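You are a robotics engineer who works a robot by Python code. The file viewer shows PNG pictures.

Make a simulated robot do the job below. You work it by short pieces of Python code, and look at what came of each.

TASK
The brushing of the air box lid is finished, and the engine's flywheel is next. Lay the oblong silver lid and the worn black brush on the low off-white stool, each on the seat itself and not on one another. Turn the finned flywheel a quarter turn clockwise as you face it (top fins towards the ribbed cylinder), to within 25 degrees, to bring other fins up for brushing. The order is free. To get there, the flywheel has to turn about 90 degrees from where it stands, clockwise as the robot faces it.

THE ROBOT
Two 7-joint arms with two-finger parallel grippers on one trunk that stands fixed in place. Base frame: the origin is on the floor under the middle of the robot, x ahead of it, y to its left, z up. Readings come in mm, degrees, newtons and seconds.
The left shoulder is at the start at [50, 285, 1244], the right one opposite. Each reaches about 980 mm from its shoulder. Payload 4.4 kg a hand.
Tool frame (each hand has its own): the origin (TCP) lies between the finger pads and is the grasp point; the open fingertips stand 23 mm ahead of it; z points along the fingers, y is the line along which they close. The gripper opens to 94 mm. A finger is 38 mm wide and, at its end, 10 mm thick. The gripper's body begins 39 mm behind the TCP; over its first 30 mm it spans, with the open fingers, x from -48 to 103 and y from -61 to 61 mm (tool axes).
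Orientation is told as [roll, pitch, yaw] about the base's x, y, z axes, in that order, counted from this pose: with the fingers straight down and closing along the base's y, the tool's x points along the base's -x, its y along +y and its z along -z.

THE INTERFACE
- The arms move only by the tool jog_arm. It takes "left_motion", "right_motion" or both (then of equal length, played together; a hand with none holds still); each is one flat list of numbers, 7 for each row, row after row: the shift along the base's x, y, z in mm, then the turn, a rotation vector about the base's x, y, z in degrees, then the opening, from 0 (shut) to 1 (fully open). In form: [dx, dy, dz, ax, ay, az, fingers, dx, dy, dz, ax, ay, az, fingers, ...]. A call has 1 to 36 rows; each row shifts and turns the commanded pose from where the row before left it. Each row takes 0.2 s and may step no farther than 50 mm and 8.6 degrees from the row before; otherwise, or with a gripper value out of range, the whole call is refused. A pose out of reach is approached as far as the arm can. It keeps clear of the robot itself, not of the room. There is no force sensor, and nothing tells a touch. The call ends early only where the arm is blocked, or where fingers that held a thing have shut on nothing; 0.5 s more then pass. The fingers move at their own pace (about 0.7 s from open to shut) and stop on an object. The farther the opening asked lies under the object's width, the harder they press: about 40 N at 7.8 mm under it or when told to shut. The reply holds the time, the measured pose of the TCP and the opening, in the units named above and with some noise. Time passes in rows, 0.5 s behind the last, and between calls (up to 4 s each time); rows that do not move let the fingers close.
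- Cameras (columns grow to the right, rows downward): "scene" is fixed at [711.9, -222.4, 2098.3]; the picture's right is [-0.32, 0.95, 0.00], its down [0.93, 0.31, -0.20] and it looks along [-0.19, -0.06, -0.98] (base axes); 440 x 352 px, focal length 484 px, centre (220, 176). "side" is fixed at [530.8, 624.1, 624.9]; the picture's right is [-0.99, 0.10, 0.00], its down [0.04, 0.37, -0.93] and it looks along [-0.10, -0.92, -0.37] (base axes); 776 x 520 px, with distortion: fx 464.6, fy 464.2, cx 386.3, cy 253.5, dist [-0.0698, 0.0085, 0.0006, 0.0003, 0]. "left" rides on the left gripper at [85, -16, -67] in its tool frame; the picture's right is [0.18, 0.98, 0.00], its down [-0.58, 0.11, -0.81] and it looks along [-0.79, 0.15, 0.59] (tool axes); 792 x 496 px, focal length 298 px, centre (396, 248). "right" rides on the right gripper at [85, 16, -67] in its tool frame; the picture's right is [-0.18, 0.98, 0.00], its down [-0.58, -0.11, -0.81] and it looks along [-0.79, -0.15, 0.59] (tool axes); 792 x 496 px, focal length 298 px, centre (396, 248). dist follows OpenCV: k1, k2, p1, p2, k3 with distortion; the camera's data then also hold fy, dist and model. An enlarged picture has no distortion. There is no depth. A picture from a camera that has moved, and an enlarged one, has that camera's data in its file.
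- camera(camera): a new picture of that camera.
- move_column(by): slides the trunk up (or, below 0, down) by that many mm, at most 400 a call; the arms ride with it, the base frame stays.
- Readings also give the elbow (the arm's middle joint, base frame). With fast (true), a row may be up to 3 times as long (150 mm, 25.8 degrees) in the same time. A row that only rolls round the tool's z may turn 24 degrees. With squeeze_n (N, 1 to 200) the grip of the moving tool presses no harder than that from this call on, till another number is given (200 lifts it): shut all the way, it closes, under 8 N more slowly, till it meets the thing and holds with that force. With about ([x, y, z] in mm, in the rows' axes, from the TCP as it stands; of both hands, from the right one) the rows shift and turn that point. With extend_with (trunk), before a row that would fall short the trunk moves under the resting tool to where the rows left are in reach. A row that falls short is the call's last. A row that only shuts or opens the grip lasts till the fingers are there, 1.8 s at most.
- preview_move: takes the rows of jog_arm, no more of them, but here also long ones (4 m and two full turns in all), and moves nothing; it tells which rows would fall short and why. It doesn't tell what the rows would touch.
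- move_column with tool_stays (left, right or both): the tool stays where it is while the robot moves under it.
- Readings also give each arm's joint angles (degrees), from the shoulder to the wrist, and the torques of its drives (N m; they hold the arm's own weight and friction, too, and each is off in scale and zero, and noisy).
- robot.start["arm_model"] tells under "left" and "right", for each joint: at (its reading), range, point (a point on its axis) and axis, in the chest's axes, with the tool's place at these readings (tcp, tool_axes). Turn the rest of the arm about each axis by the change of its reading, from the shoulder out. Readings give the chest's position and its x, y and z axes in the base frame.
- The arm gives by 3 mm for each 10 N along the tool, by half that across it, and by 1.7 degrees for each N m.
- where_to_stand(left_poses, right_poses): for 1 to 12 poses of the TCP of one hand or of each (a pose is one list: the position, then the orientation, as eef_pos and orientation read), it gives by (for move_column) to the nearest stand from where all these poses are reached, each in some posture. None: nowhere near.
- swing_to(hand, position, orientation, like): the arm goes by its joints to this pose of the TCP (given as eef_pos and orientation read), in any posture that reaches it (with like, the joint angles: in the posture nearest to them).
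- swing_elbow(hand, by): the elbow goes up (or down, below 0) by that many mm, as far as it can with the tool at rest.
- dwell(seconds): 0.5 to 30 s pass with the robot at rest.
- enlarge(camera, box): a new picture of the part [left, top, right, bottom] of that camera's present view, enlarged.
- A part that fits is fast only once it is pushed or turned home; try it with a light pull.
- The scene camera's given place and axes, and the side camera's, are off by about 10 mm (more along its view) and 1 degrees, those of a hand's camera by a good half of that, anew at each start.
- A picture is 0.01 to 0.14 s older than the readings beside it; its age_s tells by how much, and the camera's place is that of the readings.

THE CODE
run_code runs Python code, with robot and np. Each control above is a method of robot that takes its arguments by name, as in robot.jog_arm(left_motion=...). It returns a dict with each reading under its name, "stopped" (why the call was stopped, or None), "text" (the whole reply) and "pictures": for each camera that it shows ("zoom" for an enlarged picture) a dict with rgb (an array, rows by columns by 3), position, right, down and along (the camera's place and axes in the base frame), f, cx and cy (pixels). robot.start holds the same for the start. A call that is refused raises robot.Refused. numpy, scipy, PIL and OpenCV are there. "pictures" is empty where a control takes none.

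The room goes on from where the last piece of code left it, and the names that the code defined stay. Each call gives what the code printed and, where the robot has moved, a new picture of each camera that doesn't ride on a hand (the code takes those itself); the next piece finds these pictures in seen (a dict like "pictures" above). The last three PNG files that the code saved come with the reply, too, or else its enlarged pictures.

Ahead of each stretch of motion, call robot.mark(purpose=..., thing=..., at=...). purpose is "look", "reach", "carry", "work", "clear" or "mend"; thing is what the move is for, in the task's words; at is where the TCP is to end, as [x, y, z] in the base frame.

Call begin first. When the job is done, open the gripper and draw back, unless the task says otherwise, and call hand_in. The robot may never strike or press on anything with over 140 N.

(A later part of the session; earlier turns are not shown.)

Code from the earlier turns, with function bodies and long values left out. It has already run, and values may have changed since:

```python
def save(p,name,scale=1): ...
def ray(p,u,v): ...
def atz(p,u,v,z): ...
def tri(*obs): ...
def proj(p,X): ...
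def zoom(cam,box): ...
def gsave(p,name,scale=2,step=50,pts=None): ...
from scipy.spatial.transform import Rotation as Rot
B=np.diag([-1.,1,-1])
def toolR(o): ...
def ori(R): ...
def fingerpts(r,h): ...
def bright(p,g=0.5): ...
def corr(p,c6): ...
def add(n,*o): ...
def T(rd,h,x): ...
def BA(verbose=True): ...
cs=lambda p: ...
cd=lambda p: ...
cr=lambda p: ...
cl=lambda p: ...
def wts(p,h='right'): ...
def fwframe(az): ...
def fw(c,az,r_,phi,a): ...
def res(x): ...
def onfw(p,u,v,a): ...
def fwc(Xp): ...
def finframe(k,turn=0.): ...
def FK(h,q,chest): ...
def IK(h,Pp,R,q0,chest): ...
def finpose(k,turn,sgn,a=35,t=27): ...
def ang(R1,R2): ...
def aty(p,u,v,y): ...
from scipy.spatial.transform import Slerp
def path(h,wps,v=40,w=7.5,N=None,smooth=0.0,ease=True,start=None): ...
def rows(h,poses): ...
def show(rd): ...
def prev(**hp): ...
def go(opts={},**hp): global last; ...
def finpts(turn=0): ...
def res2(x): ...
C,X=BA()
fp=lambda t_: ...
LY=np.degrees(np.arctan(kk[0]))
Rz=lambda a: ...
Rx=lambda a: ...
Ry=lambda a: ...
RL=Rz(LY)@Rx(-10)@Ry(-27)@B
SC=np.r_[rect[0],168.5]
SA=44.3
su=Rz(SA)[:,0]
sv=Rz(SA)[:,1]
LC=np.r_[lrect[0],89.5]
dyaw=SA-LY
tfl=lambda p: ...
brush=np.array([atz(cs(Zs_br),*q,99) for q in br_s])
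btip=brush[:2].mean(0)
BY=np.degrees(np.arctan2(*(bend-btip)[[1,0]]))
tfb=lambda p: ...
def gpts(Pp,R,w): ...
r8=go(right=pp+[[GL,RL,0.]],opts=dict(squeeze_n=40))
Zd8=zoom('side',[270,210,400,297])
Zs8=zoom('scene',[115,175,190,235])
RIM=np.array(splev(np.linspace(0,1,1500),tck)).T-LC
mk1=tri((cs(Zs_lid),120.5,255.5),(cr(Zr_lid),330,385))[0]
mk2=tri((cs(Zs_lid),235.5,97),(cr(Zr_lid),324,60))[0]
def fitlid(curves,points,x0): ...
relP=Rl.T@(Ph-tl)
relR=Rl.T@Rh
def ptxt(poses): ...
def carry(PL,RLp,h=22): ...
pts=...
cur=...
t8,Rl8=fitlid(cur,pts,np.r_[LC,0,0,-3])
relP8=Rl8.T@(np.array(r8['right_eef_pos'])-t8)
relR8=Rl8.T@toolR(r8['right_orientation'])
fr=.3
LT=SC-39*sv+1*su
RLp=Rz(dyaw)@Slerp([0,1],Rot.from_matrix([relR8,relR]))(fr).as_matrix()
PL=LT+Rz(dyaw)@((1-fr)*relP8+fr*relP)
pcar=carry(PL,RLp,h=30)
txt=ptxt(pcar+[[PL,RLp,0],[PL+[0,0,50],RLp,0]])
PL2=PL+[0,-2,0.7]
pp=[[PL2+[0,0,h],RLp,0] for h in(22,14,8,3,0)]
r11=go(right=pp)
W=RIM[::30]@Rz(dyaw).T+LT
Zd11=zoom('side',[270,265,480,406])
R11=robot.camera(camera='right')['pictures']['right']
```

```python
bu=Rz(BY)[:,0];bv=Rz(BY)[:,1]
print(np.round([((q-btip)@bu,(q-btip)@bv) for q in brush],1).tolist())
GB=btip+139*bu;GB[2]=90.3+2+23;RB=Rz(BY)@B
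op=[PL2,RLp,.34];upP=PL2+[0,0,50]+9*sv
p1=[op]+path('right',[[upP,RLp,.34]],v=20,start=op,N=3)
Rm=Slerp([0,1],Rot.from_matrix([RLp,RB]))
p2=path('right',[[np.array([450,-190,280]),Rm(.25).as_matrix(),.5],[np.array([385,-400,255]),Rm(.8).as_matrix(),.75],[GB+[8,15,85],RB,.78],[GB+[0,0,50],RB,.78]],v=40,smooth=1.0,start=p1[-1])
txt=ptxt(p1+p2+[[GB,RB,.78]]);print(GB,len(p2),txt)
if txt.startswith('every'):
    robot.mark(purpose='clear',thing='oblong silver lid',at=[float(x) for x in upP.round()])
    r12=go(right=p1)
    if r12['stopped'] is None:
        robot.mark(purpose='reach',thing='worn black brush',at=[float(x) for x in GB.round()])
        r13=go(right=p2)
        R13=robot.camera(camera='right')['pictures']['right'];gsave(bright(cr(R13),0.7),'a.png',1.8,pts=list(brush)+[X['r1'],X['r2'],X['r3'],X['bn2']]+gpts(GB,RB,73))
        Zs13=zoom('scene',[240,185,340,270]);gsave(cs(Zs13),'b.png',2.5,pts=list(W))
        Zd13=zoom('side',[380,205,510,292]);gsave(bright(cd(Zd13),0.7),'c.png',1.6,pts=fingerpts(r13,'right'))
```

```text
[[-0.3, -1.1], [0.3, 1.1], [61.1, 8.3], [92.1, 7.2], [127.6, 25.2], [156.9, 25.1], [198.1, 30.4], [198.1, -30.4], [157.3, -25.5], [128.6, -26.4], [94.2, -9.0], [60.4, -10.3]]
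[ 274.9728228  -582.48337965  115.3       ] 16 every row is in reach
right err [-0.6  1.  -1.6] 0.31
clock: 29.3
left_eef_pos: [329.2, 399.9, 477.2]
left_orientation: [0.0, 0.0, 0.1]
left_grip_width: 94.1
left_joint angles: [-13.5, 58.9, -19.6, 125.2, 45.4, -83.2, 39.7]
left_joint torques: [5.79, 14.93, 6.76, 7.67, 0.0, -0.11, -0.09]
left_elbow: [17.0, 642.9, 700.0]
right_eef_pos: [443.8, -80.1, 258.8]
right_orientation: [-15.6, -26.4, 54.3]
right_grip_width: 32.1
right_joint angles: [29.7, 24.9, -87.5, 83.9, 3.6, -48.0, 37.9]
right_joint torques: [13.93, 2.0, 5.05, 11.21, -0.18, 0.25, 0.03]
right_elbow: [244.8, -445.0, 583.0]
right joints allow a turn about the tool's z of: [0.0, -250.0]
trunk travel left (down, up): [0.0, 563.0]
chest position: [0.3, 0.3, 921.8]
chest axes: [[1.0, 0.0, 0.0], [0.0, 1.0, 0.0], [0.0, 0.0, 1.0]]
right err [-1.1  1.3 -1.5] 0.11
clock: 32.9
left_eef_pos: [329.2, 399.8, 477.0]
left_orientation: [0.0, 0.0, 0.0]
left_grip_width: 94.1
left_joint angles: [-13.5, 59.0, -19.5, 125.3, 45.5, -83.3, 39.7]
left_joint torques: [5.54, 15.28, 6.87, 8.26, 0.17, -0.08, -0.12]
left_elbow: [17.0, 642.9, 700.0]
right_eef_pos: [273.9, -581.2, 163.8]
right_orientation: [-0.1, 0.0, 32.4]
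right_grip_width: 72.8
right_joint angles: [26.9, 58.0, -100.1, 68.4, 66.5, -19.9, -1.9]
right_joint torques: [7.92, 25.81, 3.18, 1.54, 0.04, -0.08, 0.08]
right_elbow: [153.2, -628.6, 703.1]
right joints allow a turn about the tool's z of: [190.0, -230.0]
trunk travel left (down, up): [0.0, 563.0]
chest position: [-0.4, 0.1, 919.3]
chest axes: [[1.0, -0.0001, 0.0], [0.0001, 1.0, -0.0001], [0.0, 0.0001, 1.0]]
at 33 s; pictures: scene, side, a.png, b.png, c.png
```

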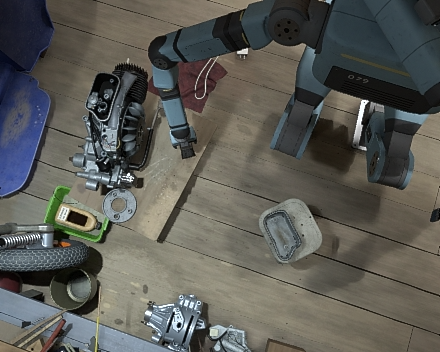

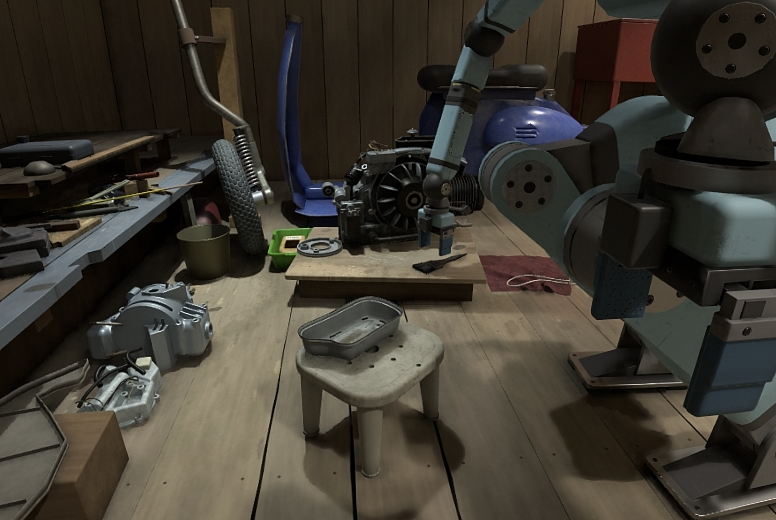

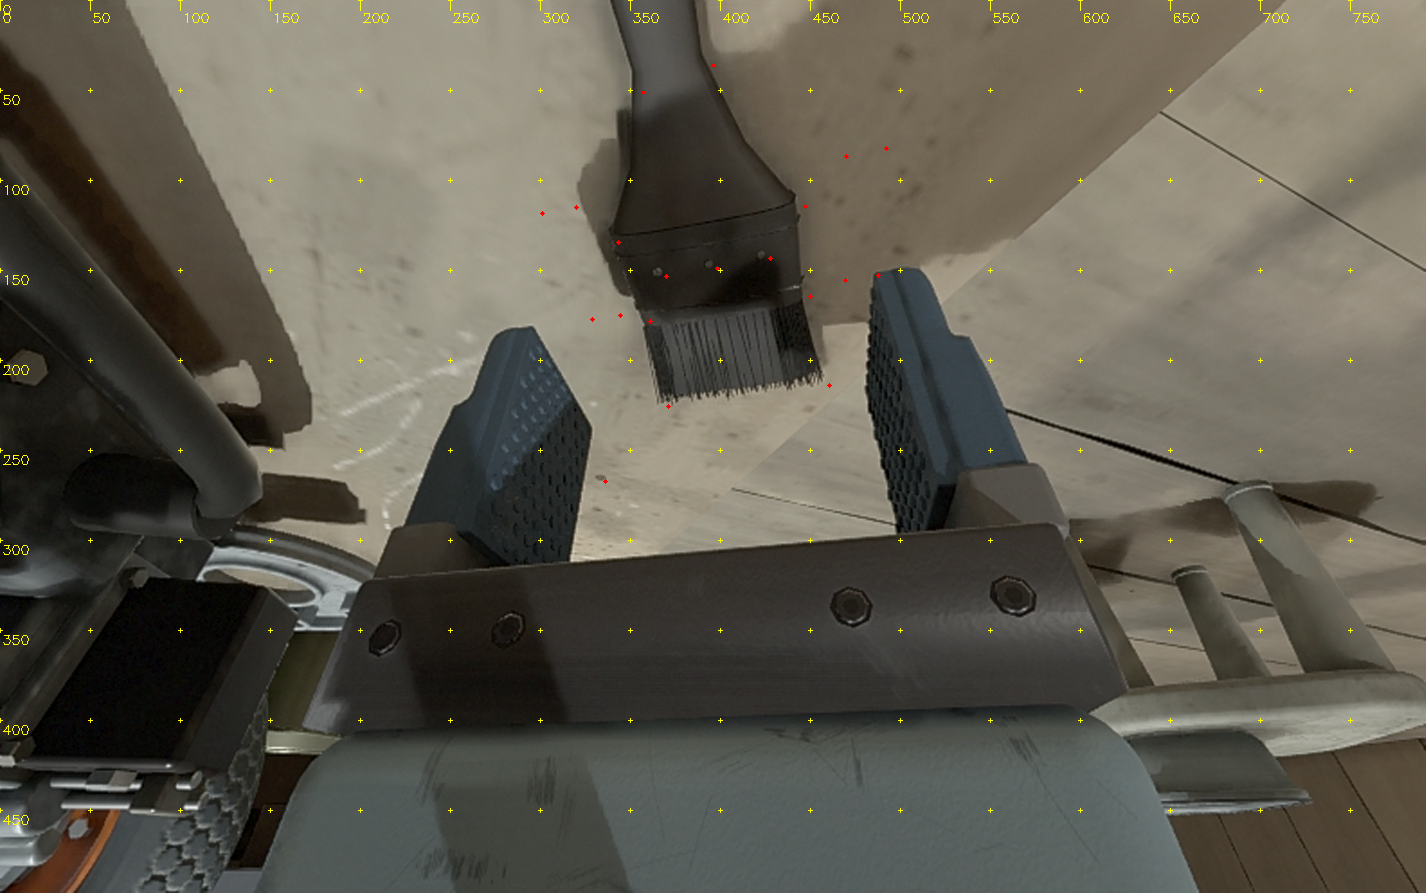

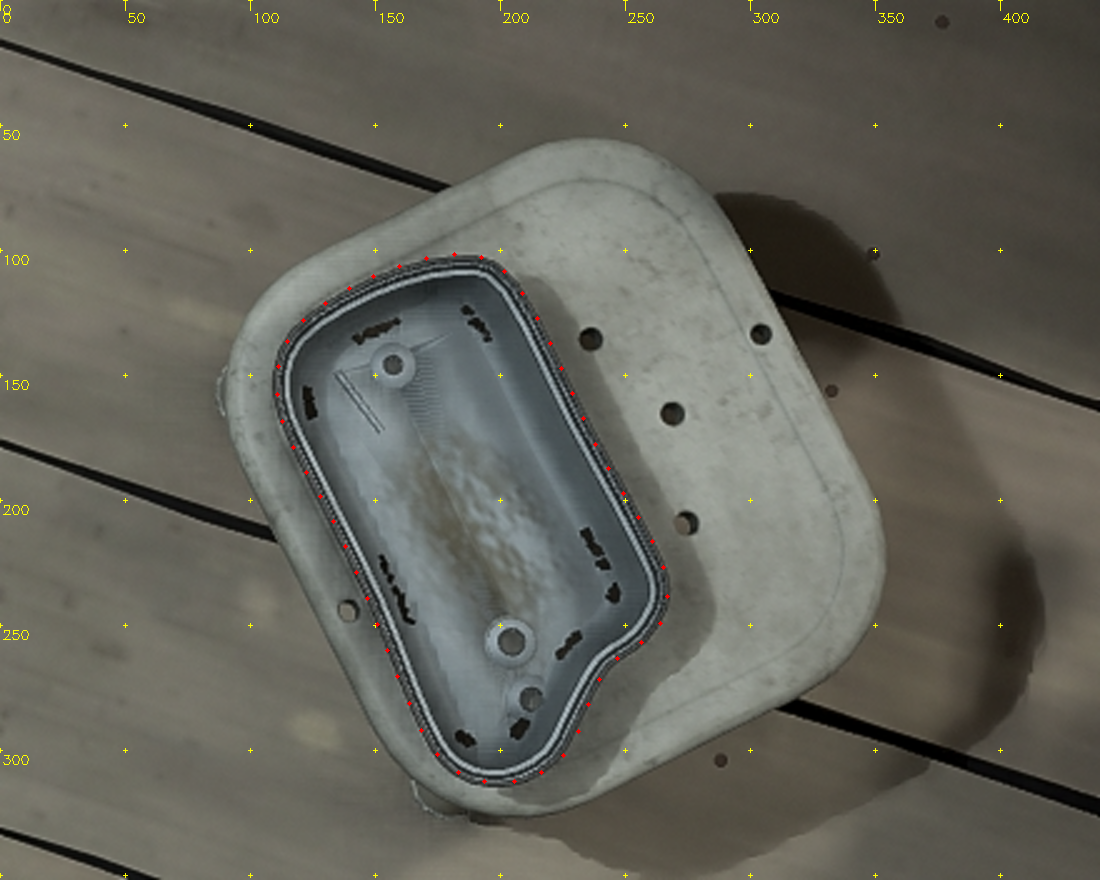

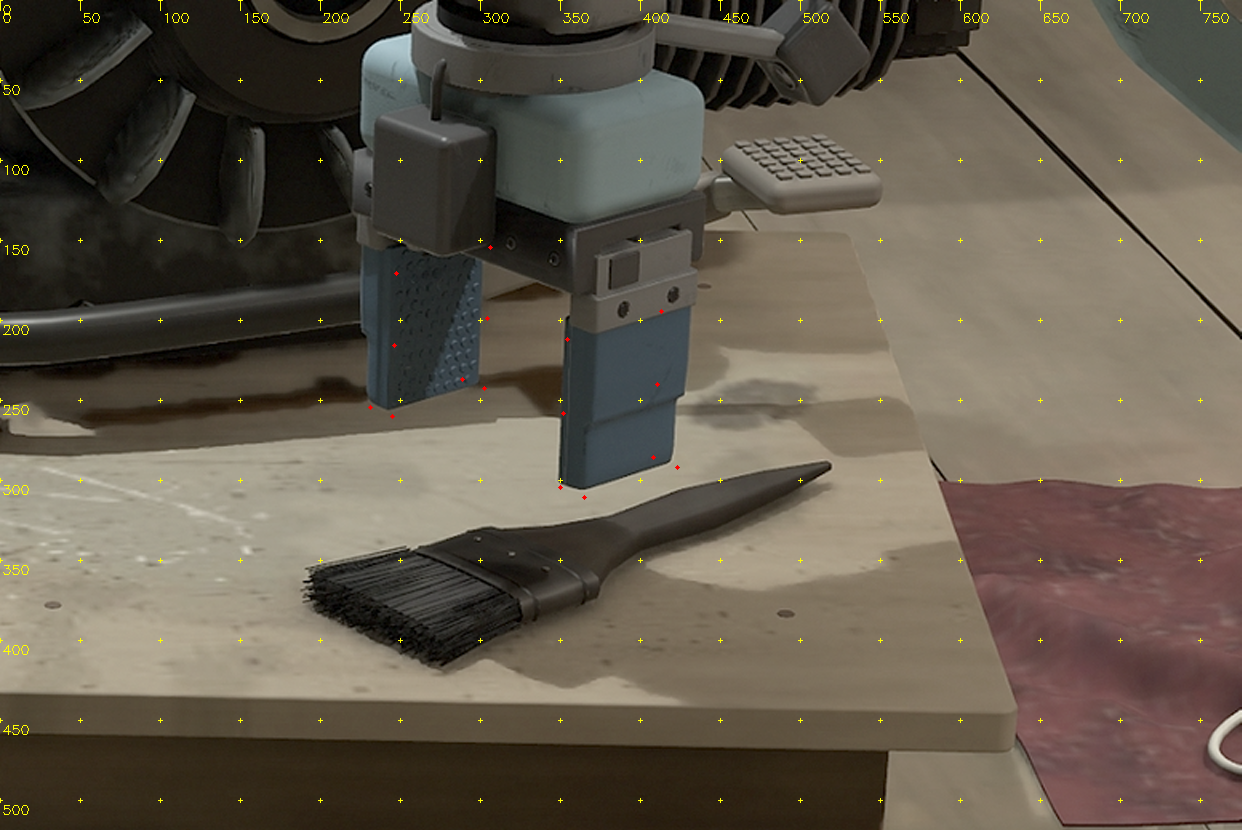

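```python
GB2=GB-3*bv;GB2[2]=114.8
pp=path('right',[[GB2,RB,.78]],v=20)
r14=go(right=pp+[[GB2,RB,0.]],opts=dict(squeeze_n=25))
R14=robot.camera(camera='right')['pictures']['right'];gsave(bright(cr(R14),0.7),'a.png',1.5)
Zd14=zoom('side',[380,205,510,292]);gsave(bright(cd(Zd14),0.7),'c.png',1.6,pts=fingerpts(r14,'right'))
```

```text
right err [1.3 1.8 0.1] 0.11
clock: 35.3
left_eef_pos: [329.2, 399.9, 477.1]
left_orientation: [0.0, 0.0, 0.1]
left_grip_width: 94.1
left_joint angles: [-13.5, 59.0, -19.5, 125.3, 45.5, -83.3, 39.7]
left_joint torques: [5.39, 14.55, 7.24, 7.88, 0.12, -0.1, -0.06]
left_elbow: [13.7, 642.6, 701.1]
right_eef_pos: [277.9, -583.2, 114.9]
right_orientation: [-0.1, 0.0, 32.4]
right_grip_width: 51.8
right_joint angles: [24.2, 50.2, -99.6, 55.0, 81.4, -16.9, -16.9]
right_joint torques: [8.28, 23.77, 1.2, 0.08, -0.02, 0.02, 0.03]
right_elbow: [164.0, -593.2, 657.7]
right joints allow a turn about the tool's z of: [200.0, -150.0]
trunk travel left (down, up): [0.0, 563.0]
chest position: [-0.4, -0.0, 919.3]
chest axes: [[1.0, 0.0, 0.0], [0.0, 1.0, 0.0], [0.0, 0.0, 1.0]]
at 35 s; pictures: scene, side, a.png, c.png
```

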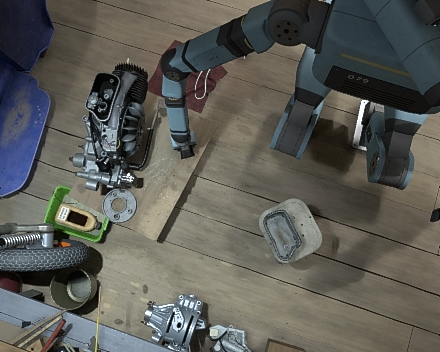

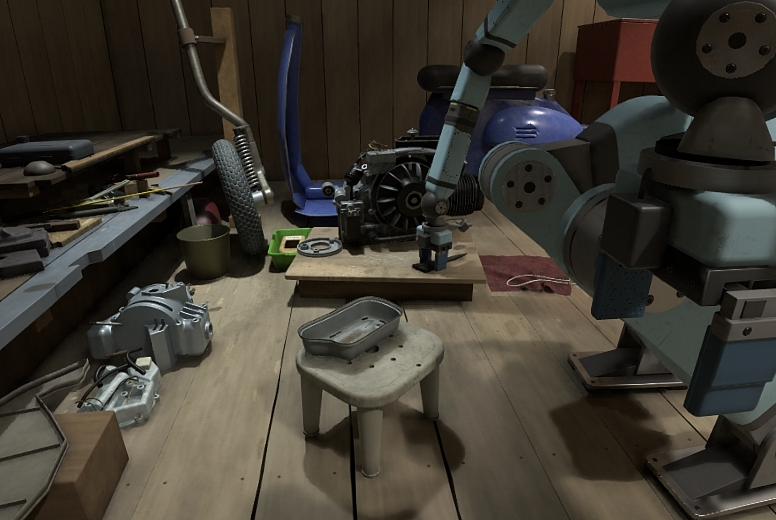

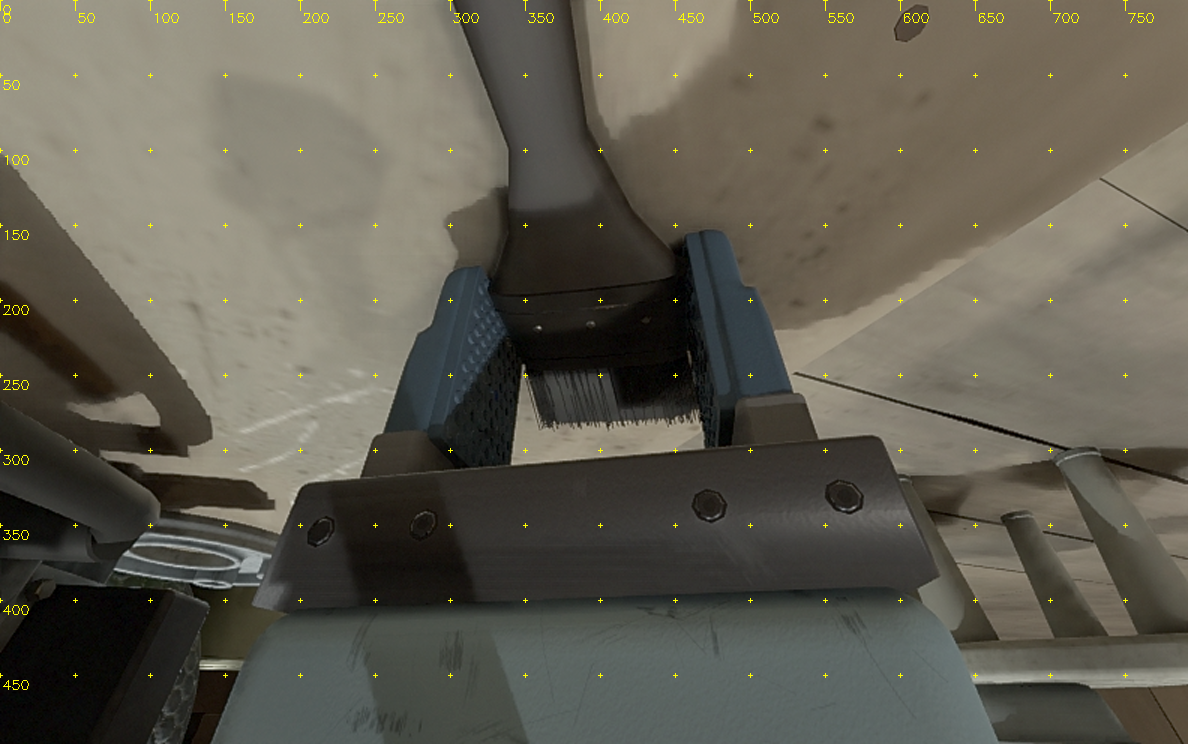

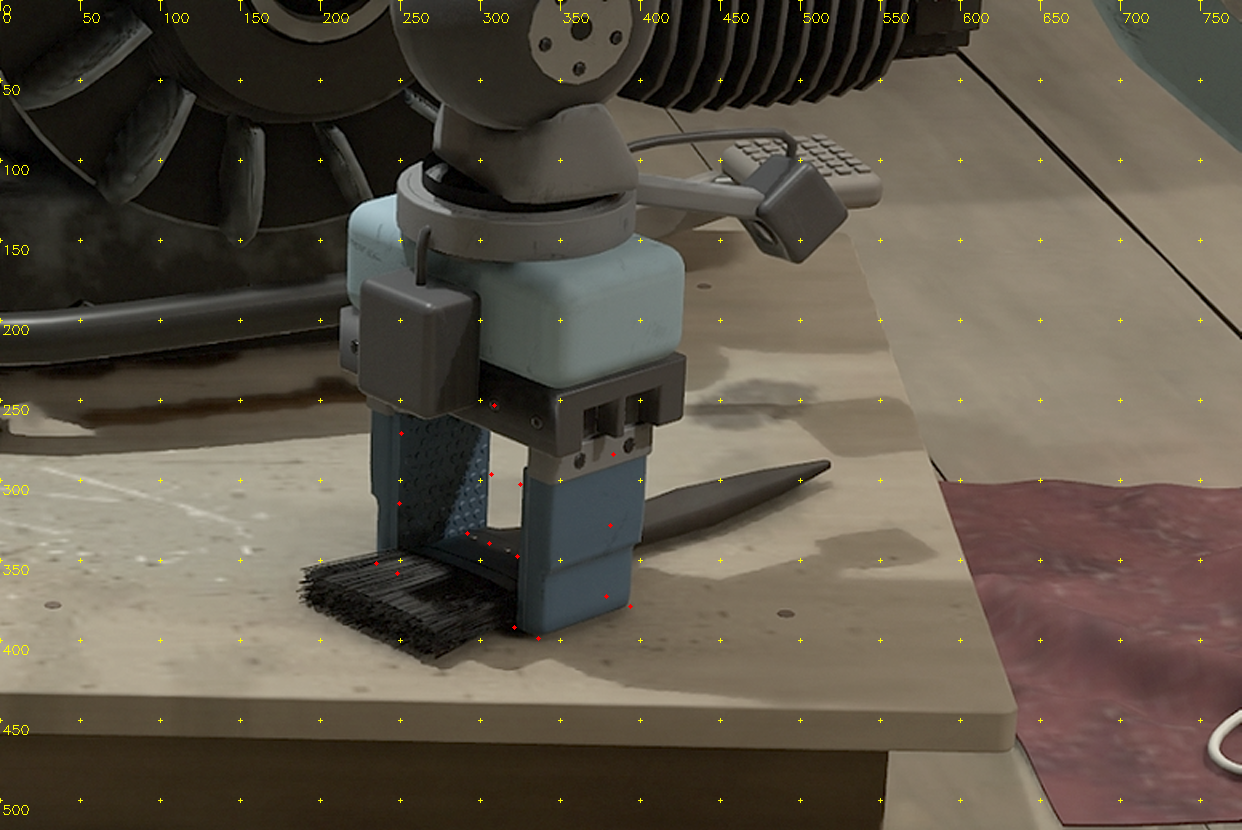

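```python
Wl=RIM@Rz(dyaw).T+LT-SC;m=(Wl@su>5)&(Wl@su<60);print('lid edge sv',(Wl@sv)[m].max())
PB=SC+61*sv+31*su;PB[2]=114.9+78.6;RBp=Rz(SA)@B
robot.mark(purpose='carry',thing='worn black brush',at=[float(x) for x in PB.round()])
pp=path('right',[[GB2+[1,2,18],RB,0],[GB2+[14,28,60],RB,0]],v=25,smooth=.5)
r15=go(right=pp)
R15=robot.camera(camera='right')['pictures']['right'];gsave(bright(cr(R15),0.7),'a.png',1.5)
Zd15=zoom('side',[380,205,510,292]);gsave(bright(cd(Zd15),0.6),'c.png',1.6)
```

```text
lid edge sv 15.128291483384428
right err [1.4 1.7 0.2] 0.05
clock: 36.8
left_eef_pos: [329.2, 399.9, 477.1]
left_orientation: [0.0, 0.0, 0.1]
left_grip_width: 94.1
left_joint angles: [-13.5, 59.0, -19.6, 125.2, 45.4, -83.2, 39.7]
left_joint torques: [5.47, 14.69, 7.18, 8.1, 0.08, -0.09, -0.11]
left_elbow: [16.5, 639.8, 701.5]
right_eef_pos: [292.0, -555.3, 175.0]
right_orientation: [0.0, 0.0, 32.4]
right_grip_width: 51.8
right_joint angles: [28.4, 57.7, -99.5, 71.7, 61.2, -23.2, 4.0]
right_joint torques: [8.34, 25.22, 2.41, 2.07, 0.03, 0.05, 0.02]
right_elbow: [162.3, -628.6, 706.5]
right joints allow a turn about the tool's z of: [220.0, -230.0]
trunk travel left (down, up): [0.0, 563.0]
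chest position: [-0.4, -0.1, 919.8]
chest axes: [[1.0, 0.0, -0.0001], [0.0, 1.0, 0.0001], [0.0001, -0.0001, 1.0]]
at 37 s; pictures: scene, side, a.png, c.png
```

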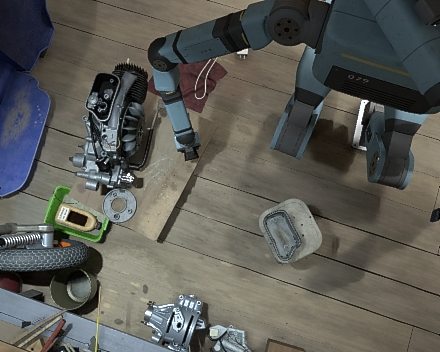

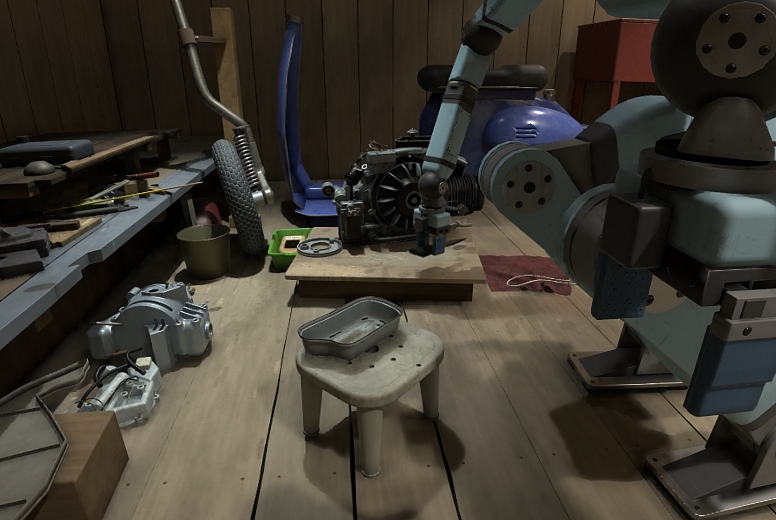

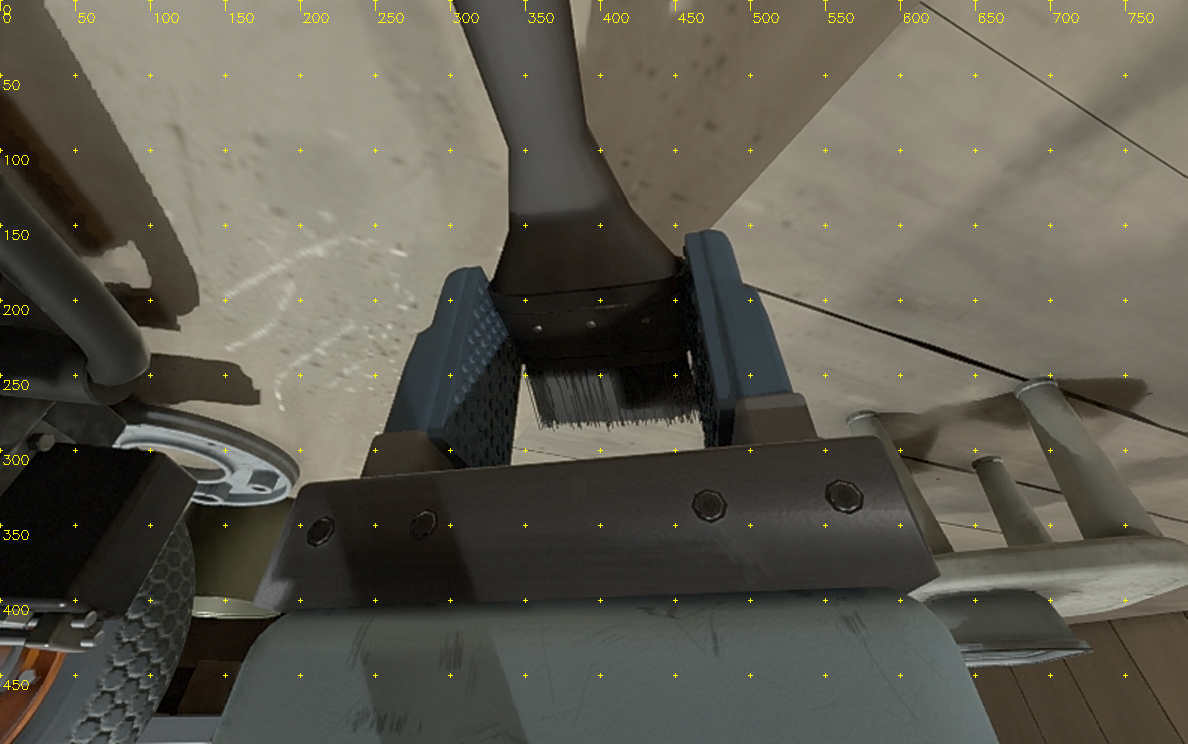

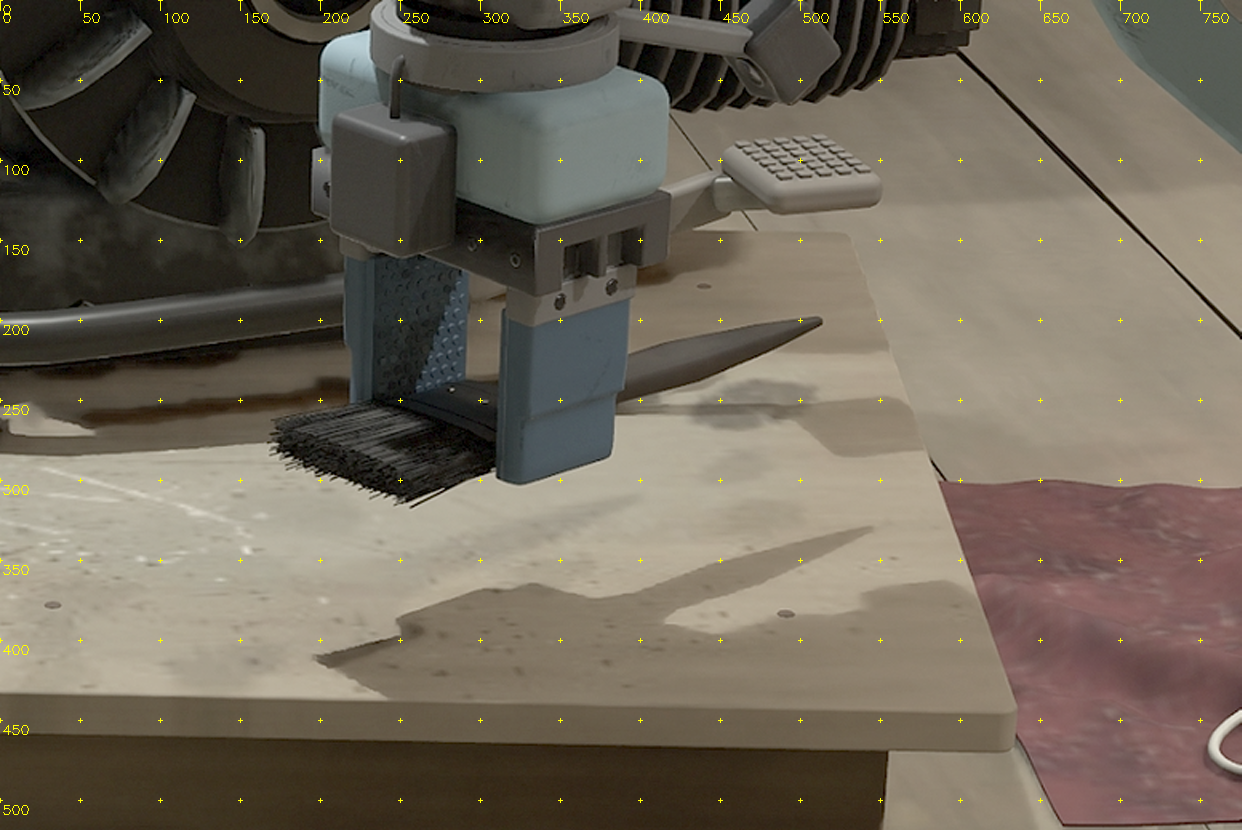

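```python
PB=SC+62*sv+30*su;PB[2]=114.9+79
Rm=Slerp([0,1],Rot.from_matrix([RB,RBp]))
pp=path('right',[[[385,-410,255],Rm(.3).as_matrix(),0],[[455,-230,285],Rm(.7).as_matrix(),0],[PB+[0,-3,85],RBp,0],[PB+[0,0,45],RBp,0]],v=36,smooth=.8)
txt=ptxt(pp+[[PB,RBp,0]]);print(PB,txt,np.round([p[0] for p in pp]).tolist())
if txt.startswith('every'):
    robot.mark(purpose='carry',thing='worn black brush',at=[float(x) for x in PB.round()])
    r16=go(right=pp)
    R16=robot.camera(camera='right')['pictures']['right'];gsave(bright(cr(R16),0.7),'a.png',1.6,pts=list(W)+[X['st%d'%i] for i in(1,6,7,8)]+gpts(PB,RBp,58))
    Zd16=zoom('side',[270,265,480,406]);gsave(bright(cd(Zd16),0.7),'b.png',1.6,pts=list(W)+fingerpts(r16,'right'))
    Zs16=zoom('scene',[240,185,340,270]);gsave(cs(Zs16),'c.png',2.2,pts=list((brush-np.r_[GB[:2],99])@Rz(SA-BY).T+np.r_[PB[:2],172]))
```

```text
[468.91140492   3.00712497 193.9       ] every row is in reach [[299.0, -544.0, 182.0], [314.0, -521.0, 195.0], [331.0, -494.0, 209.0], [348.0, -467.0, 224.0], [366.0, -440.0, 238.0], [382.0, -411.0, 251.0], [396.0, -381.0, 259.0], [409.0, -349.0, 265.0], [421.0, -316.0, 271.0], [434.0, -284.0, 276.0], [446.0, -251.0, 281.0], [454.0, -218.0, 284.0], [458.0, -183.0, 284.0], [460.0, -148.0, 283.0], [462.0, -113.0, 282.0], [464.0, -78.0, 281.0], [466.0, -43.0, 279.0], [468.0, -15.0, 271.0], [469.0, -1.0, 253.0], [469.0, 3.0, 239.0]]
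right err [-0.5 -1.1  1.5] 0.3
clock: 41.2
left_eef_pos: [329.2, 400.0, 477.2]
left_orientation: [0.0, 0.0, 0.1]
left_grip_width: 94.1
left_joint angles: [-13.5, 58.9, -19.6, 125.2, 45.4, -83.2, 39.7]
left_joint torques: [4.93, 14.19, 6.86, 7.74, 0.08, -0.01, -0.17]
left_elbow: [16.5, 639.8, 701.5]
right_eef_pos: [468.4, 1.9, 240.4]
right_orientation: [-0.2, 0.2, 44.2]
right_grip_width: 51.7
right_joint angles: [41.5, 6.2, -94.8, 60.9, 48.2, -61.5, 23.7]
right_joint torques: [18.99, -5.77, 5.81, 8.45, 0.12, -0.03, 0.07]
right_elbow: [327.0, -306.3, 603.9]
right joints allow a turn about the tool's z of: [100.0, -210.0]
trunk travel left (down, up): [0.0, 563.0]
chest position: [-0.0, -0.7, 921.6]
chest axes: [[1.0, 0.0001, 0.0], [-0.0001, 1.0, 0.0], [0.0, 0.0, 1.0]]
at 41 s; pictures: scene, side, a.png, b.png, c.png
```

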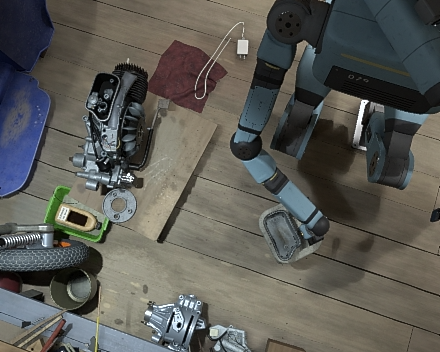

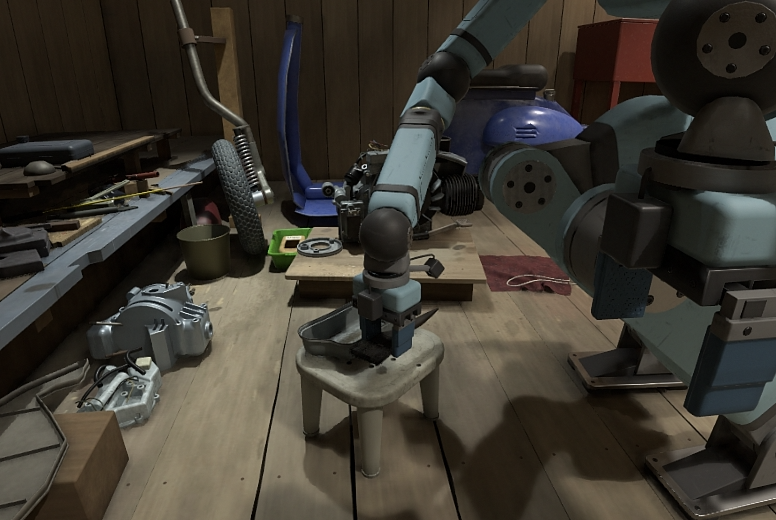

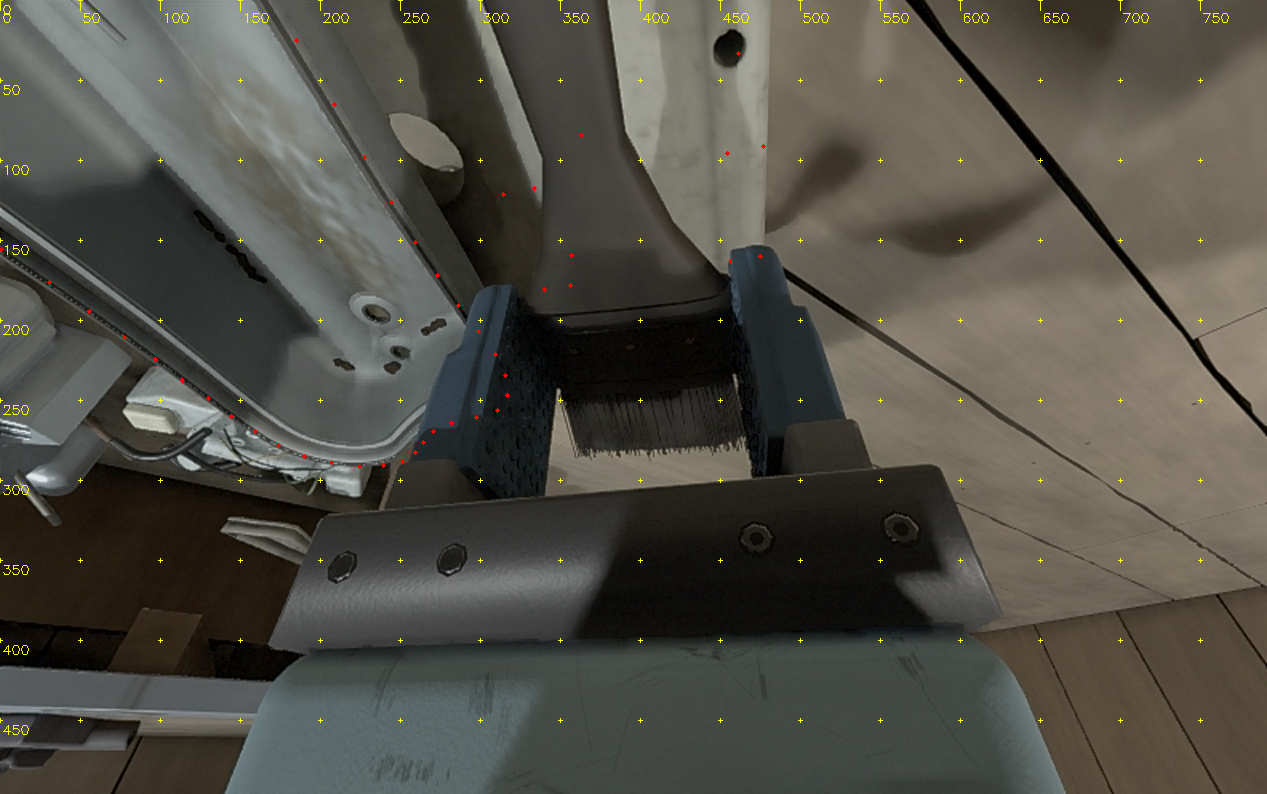

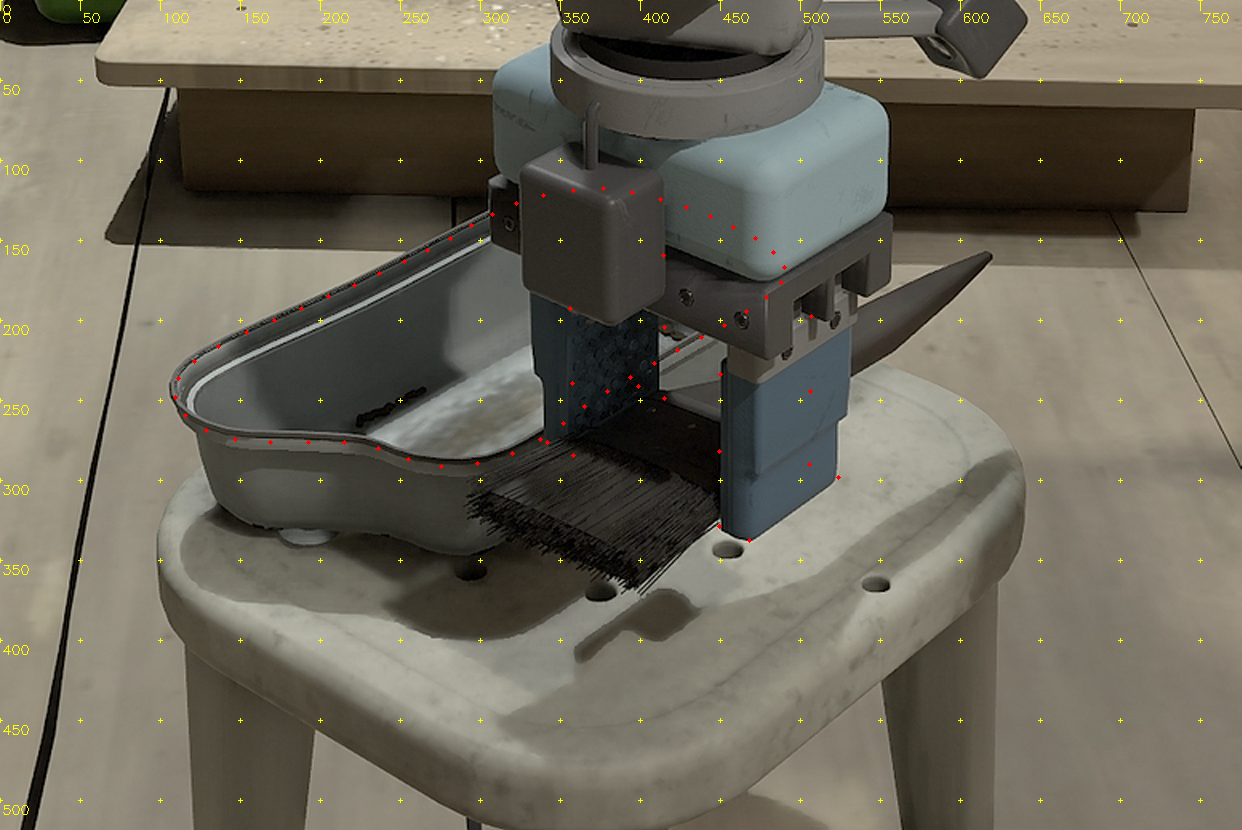

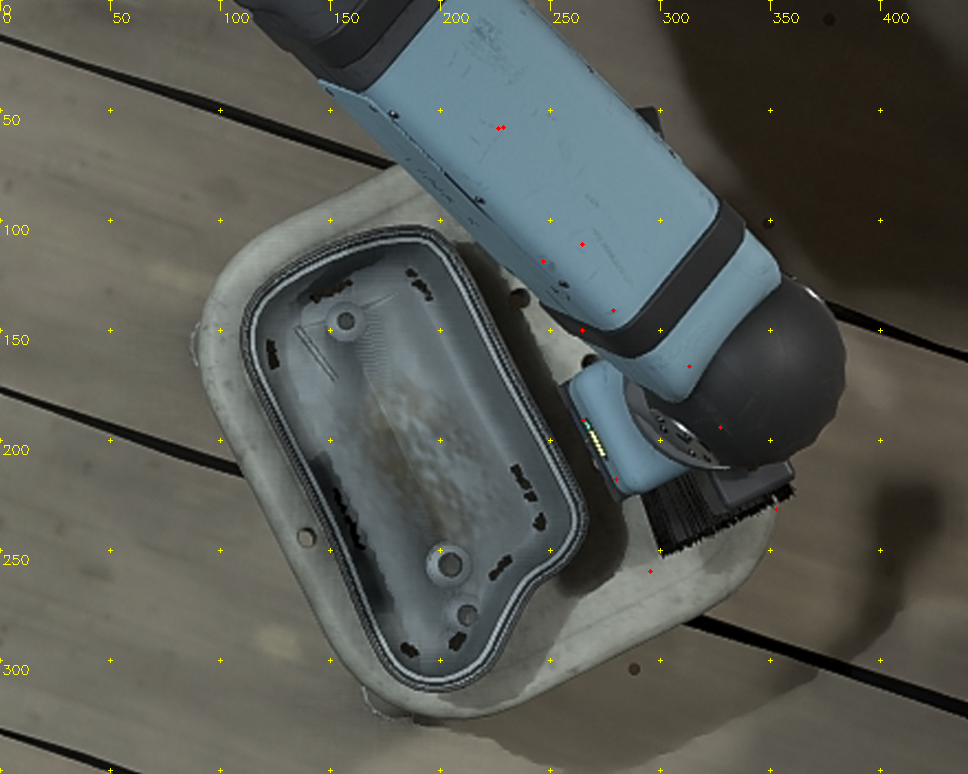

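```python
PB2=PB-1.5*sv;PB2[2]=194.2
r17=go(right=[[PB2+[0,0,h],RBp,0] for h in(35,22,11,4,0)])
R17=robot.camera(camera='right')['pictures']['right'];gsave(bright(cr(R17),0.7),'a.png',1.6)
Zd17=zoom('side',[310,310,450,404]);gsave(bright(cd(Zd17),0.6),'b.png',1.6)
```

```text
right err [-0.6 -0.7 -1.1] 0.3
clock: 42.5
left_eef_pos: [329.2, 399.9, 477.2]
left_orientation: [0.0, 0.0, 0.1]
left_grip_width: 94.1
left_joint angles: [-13.5, 58.9, -19.6, 125.2, 45.4, -83.2, 39.7]
left_joint torques: [4.85, 14.56, 7.46, 7.82, 0.07, -0.02, -0.09]
left_elbow: [16.5, 639.8, 701.5]
right_eef_pos: [469.4, 1.2, 193.1]
right_orientation: [-0.2, 0.2, 44.2]
right_grip_width: 51.7
right_joint angles: [38.5, 2.0, -94.3, 49.9, 48.4, -56.1, 18.9]
right_joint torques: [17.6, -6.32, 4.48, 7.3, -0.02, 0.05, 0.0]
right_elbow: [309.5, -278.5, 591.2]
right joints allow a turn about the tool's z of: [10.0, -200.0]
trunk travel left (down, up): [0.0, 563.0]
chest position: [-0.1, -0.7, 921.7]
chest axes: [[1.0, 0.0, 0.0001], [0.0, 1.0, 0.0], [-0.0001, 0.0, 1.0]]
at 43 s; pictures: scene, side, a.png, b.png
```

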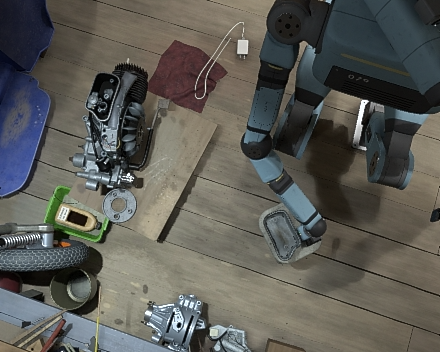

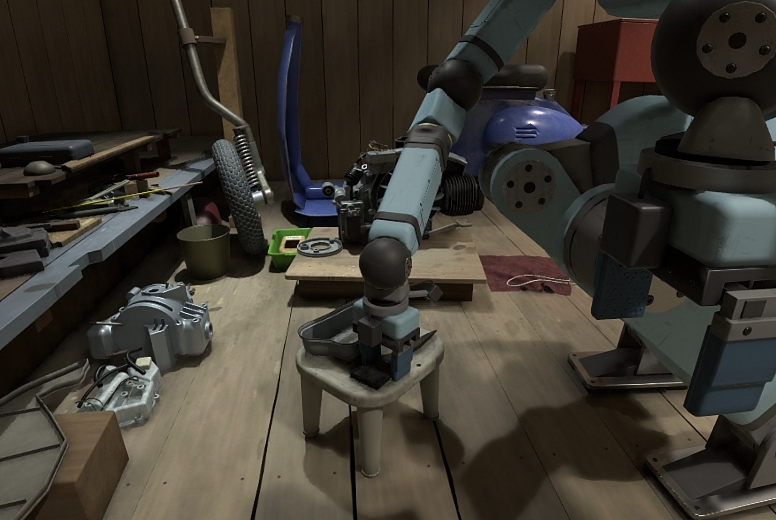

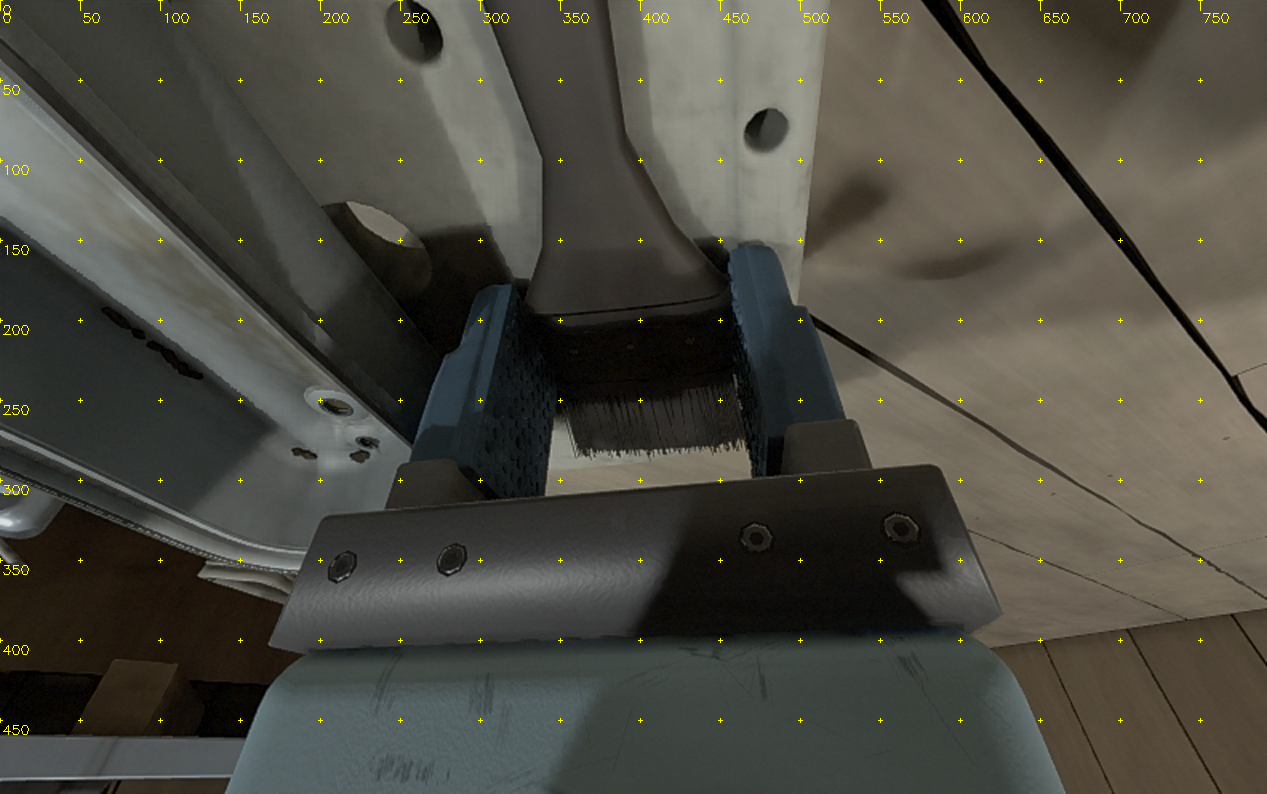

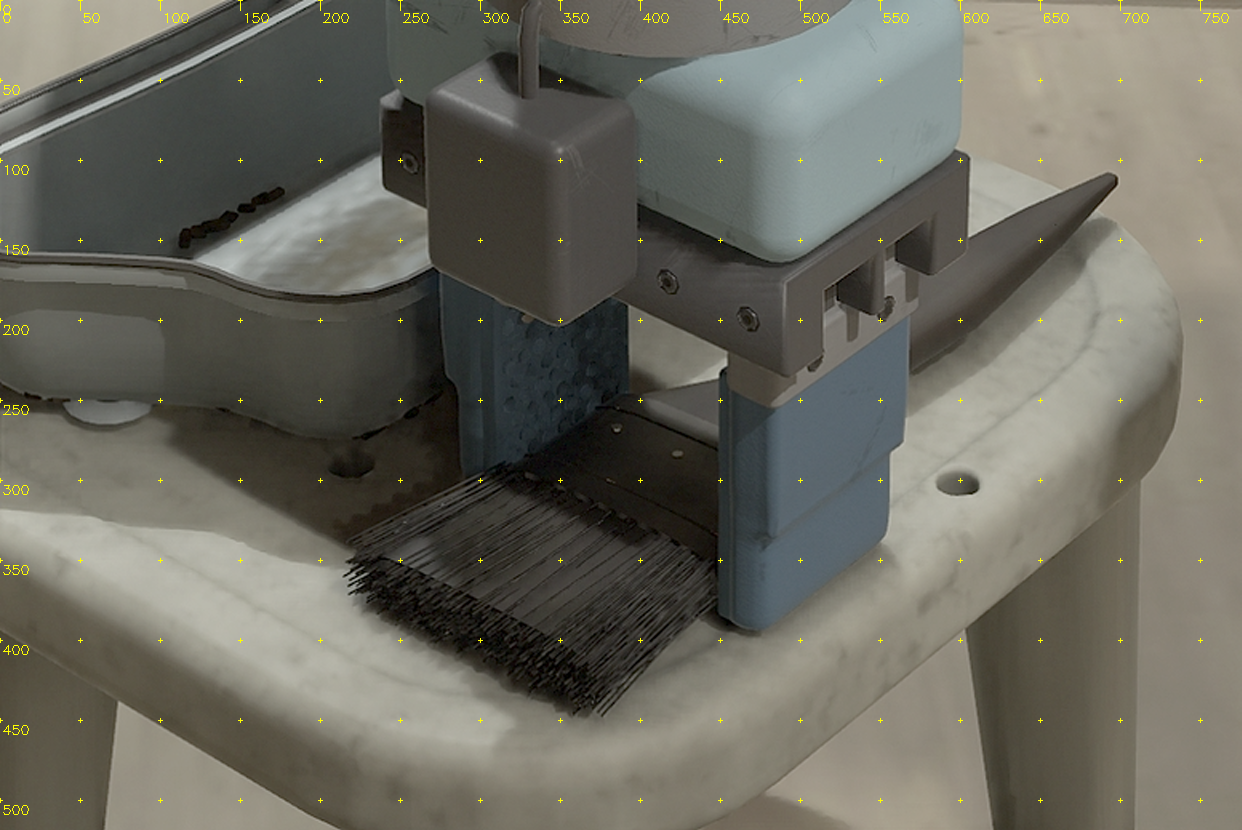

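```python
op=[PB2,RBp,.625];END=np.array([535,-110,370.])
pp=[op]+[[PB2+[0,0,h]+k_*sv,RBp,.625] for h,k_ in((8,0),(24,1),(48,2))]
pp+=path('right',[[PB2+[5,-5,95],RBp,.8],[END,RBp,1.]],v=36,smooth=.7,start=pp[-1])
txt=ptxt(pp);print(txt)
if txt.startswith('every'):
    robot.mark(purpose='clear',thing='worn black brush',at=[float(x) for x in END])
    r18=go(right=pp,opts=dict(squeeze_n=200))
    Zd18=zoom('side',[270,275,480,416]);gsave(bright(cd(Zd18),0.7),'a.png',1.5,pts=[X['st1']])
    Zs18=zoom('scene',[240,185,340,270]);gsave(cs(Zs18),'b.png',2.2,pts=[X['st1'],X['st0']])
    Zd19=zoom('side',[345,153,475,240]);gsave(bright(cd(Zd19),0.5),'c.png',1.7)
```

```text
every row is in reach
right err [-0.3 -0.3 -0.3] 0.3
clock: 45.4
left_eef_pos: [329.3, 399.8, 477.1]
left_orientation: [0.0, 0.0, 0.1]
left_grip_width: 94.1
left_joint angles: [-13.5, 58.9, -19.6, 125.1, 45.4, -83.2, 39.7]
left_joint torques: [5.43, 15.32, 7.2, 7.91, 0.12, -0.06, -0.14]
left_elbow: [16.5, 639.8, 701.5]
right_eef_pos: [534.7, -110.3, 369.7]
right_orientation: [-0.2, -0.1, 44.5]
right_grip_width: 91.8
right_joint angles: [51.5, 24.0, -90.6, 81.9, 55.7, -70.2, 19.9]
right_joint torques: [20.38, 0.79, 6.81, 7.71, 0.05, -0.03, 0.04]
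right_elbow: [356.4, -436.1, 675.7]
right joints allow a turn about the tool's z of: [180.0, -200.0]
trunk travel left (down, up): [0.0, 563.0]
chest position: [-0.0, -0.7, 921.9]
chest axes: [[1.0, 0.0, 0.0], [0.0, 1.0, 0.0], [0.0, 0.0, 1.0]]
at 45 s; pictures: scene, side, a.png, b.png, c.png
```

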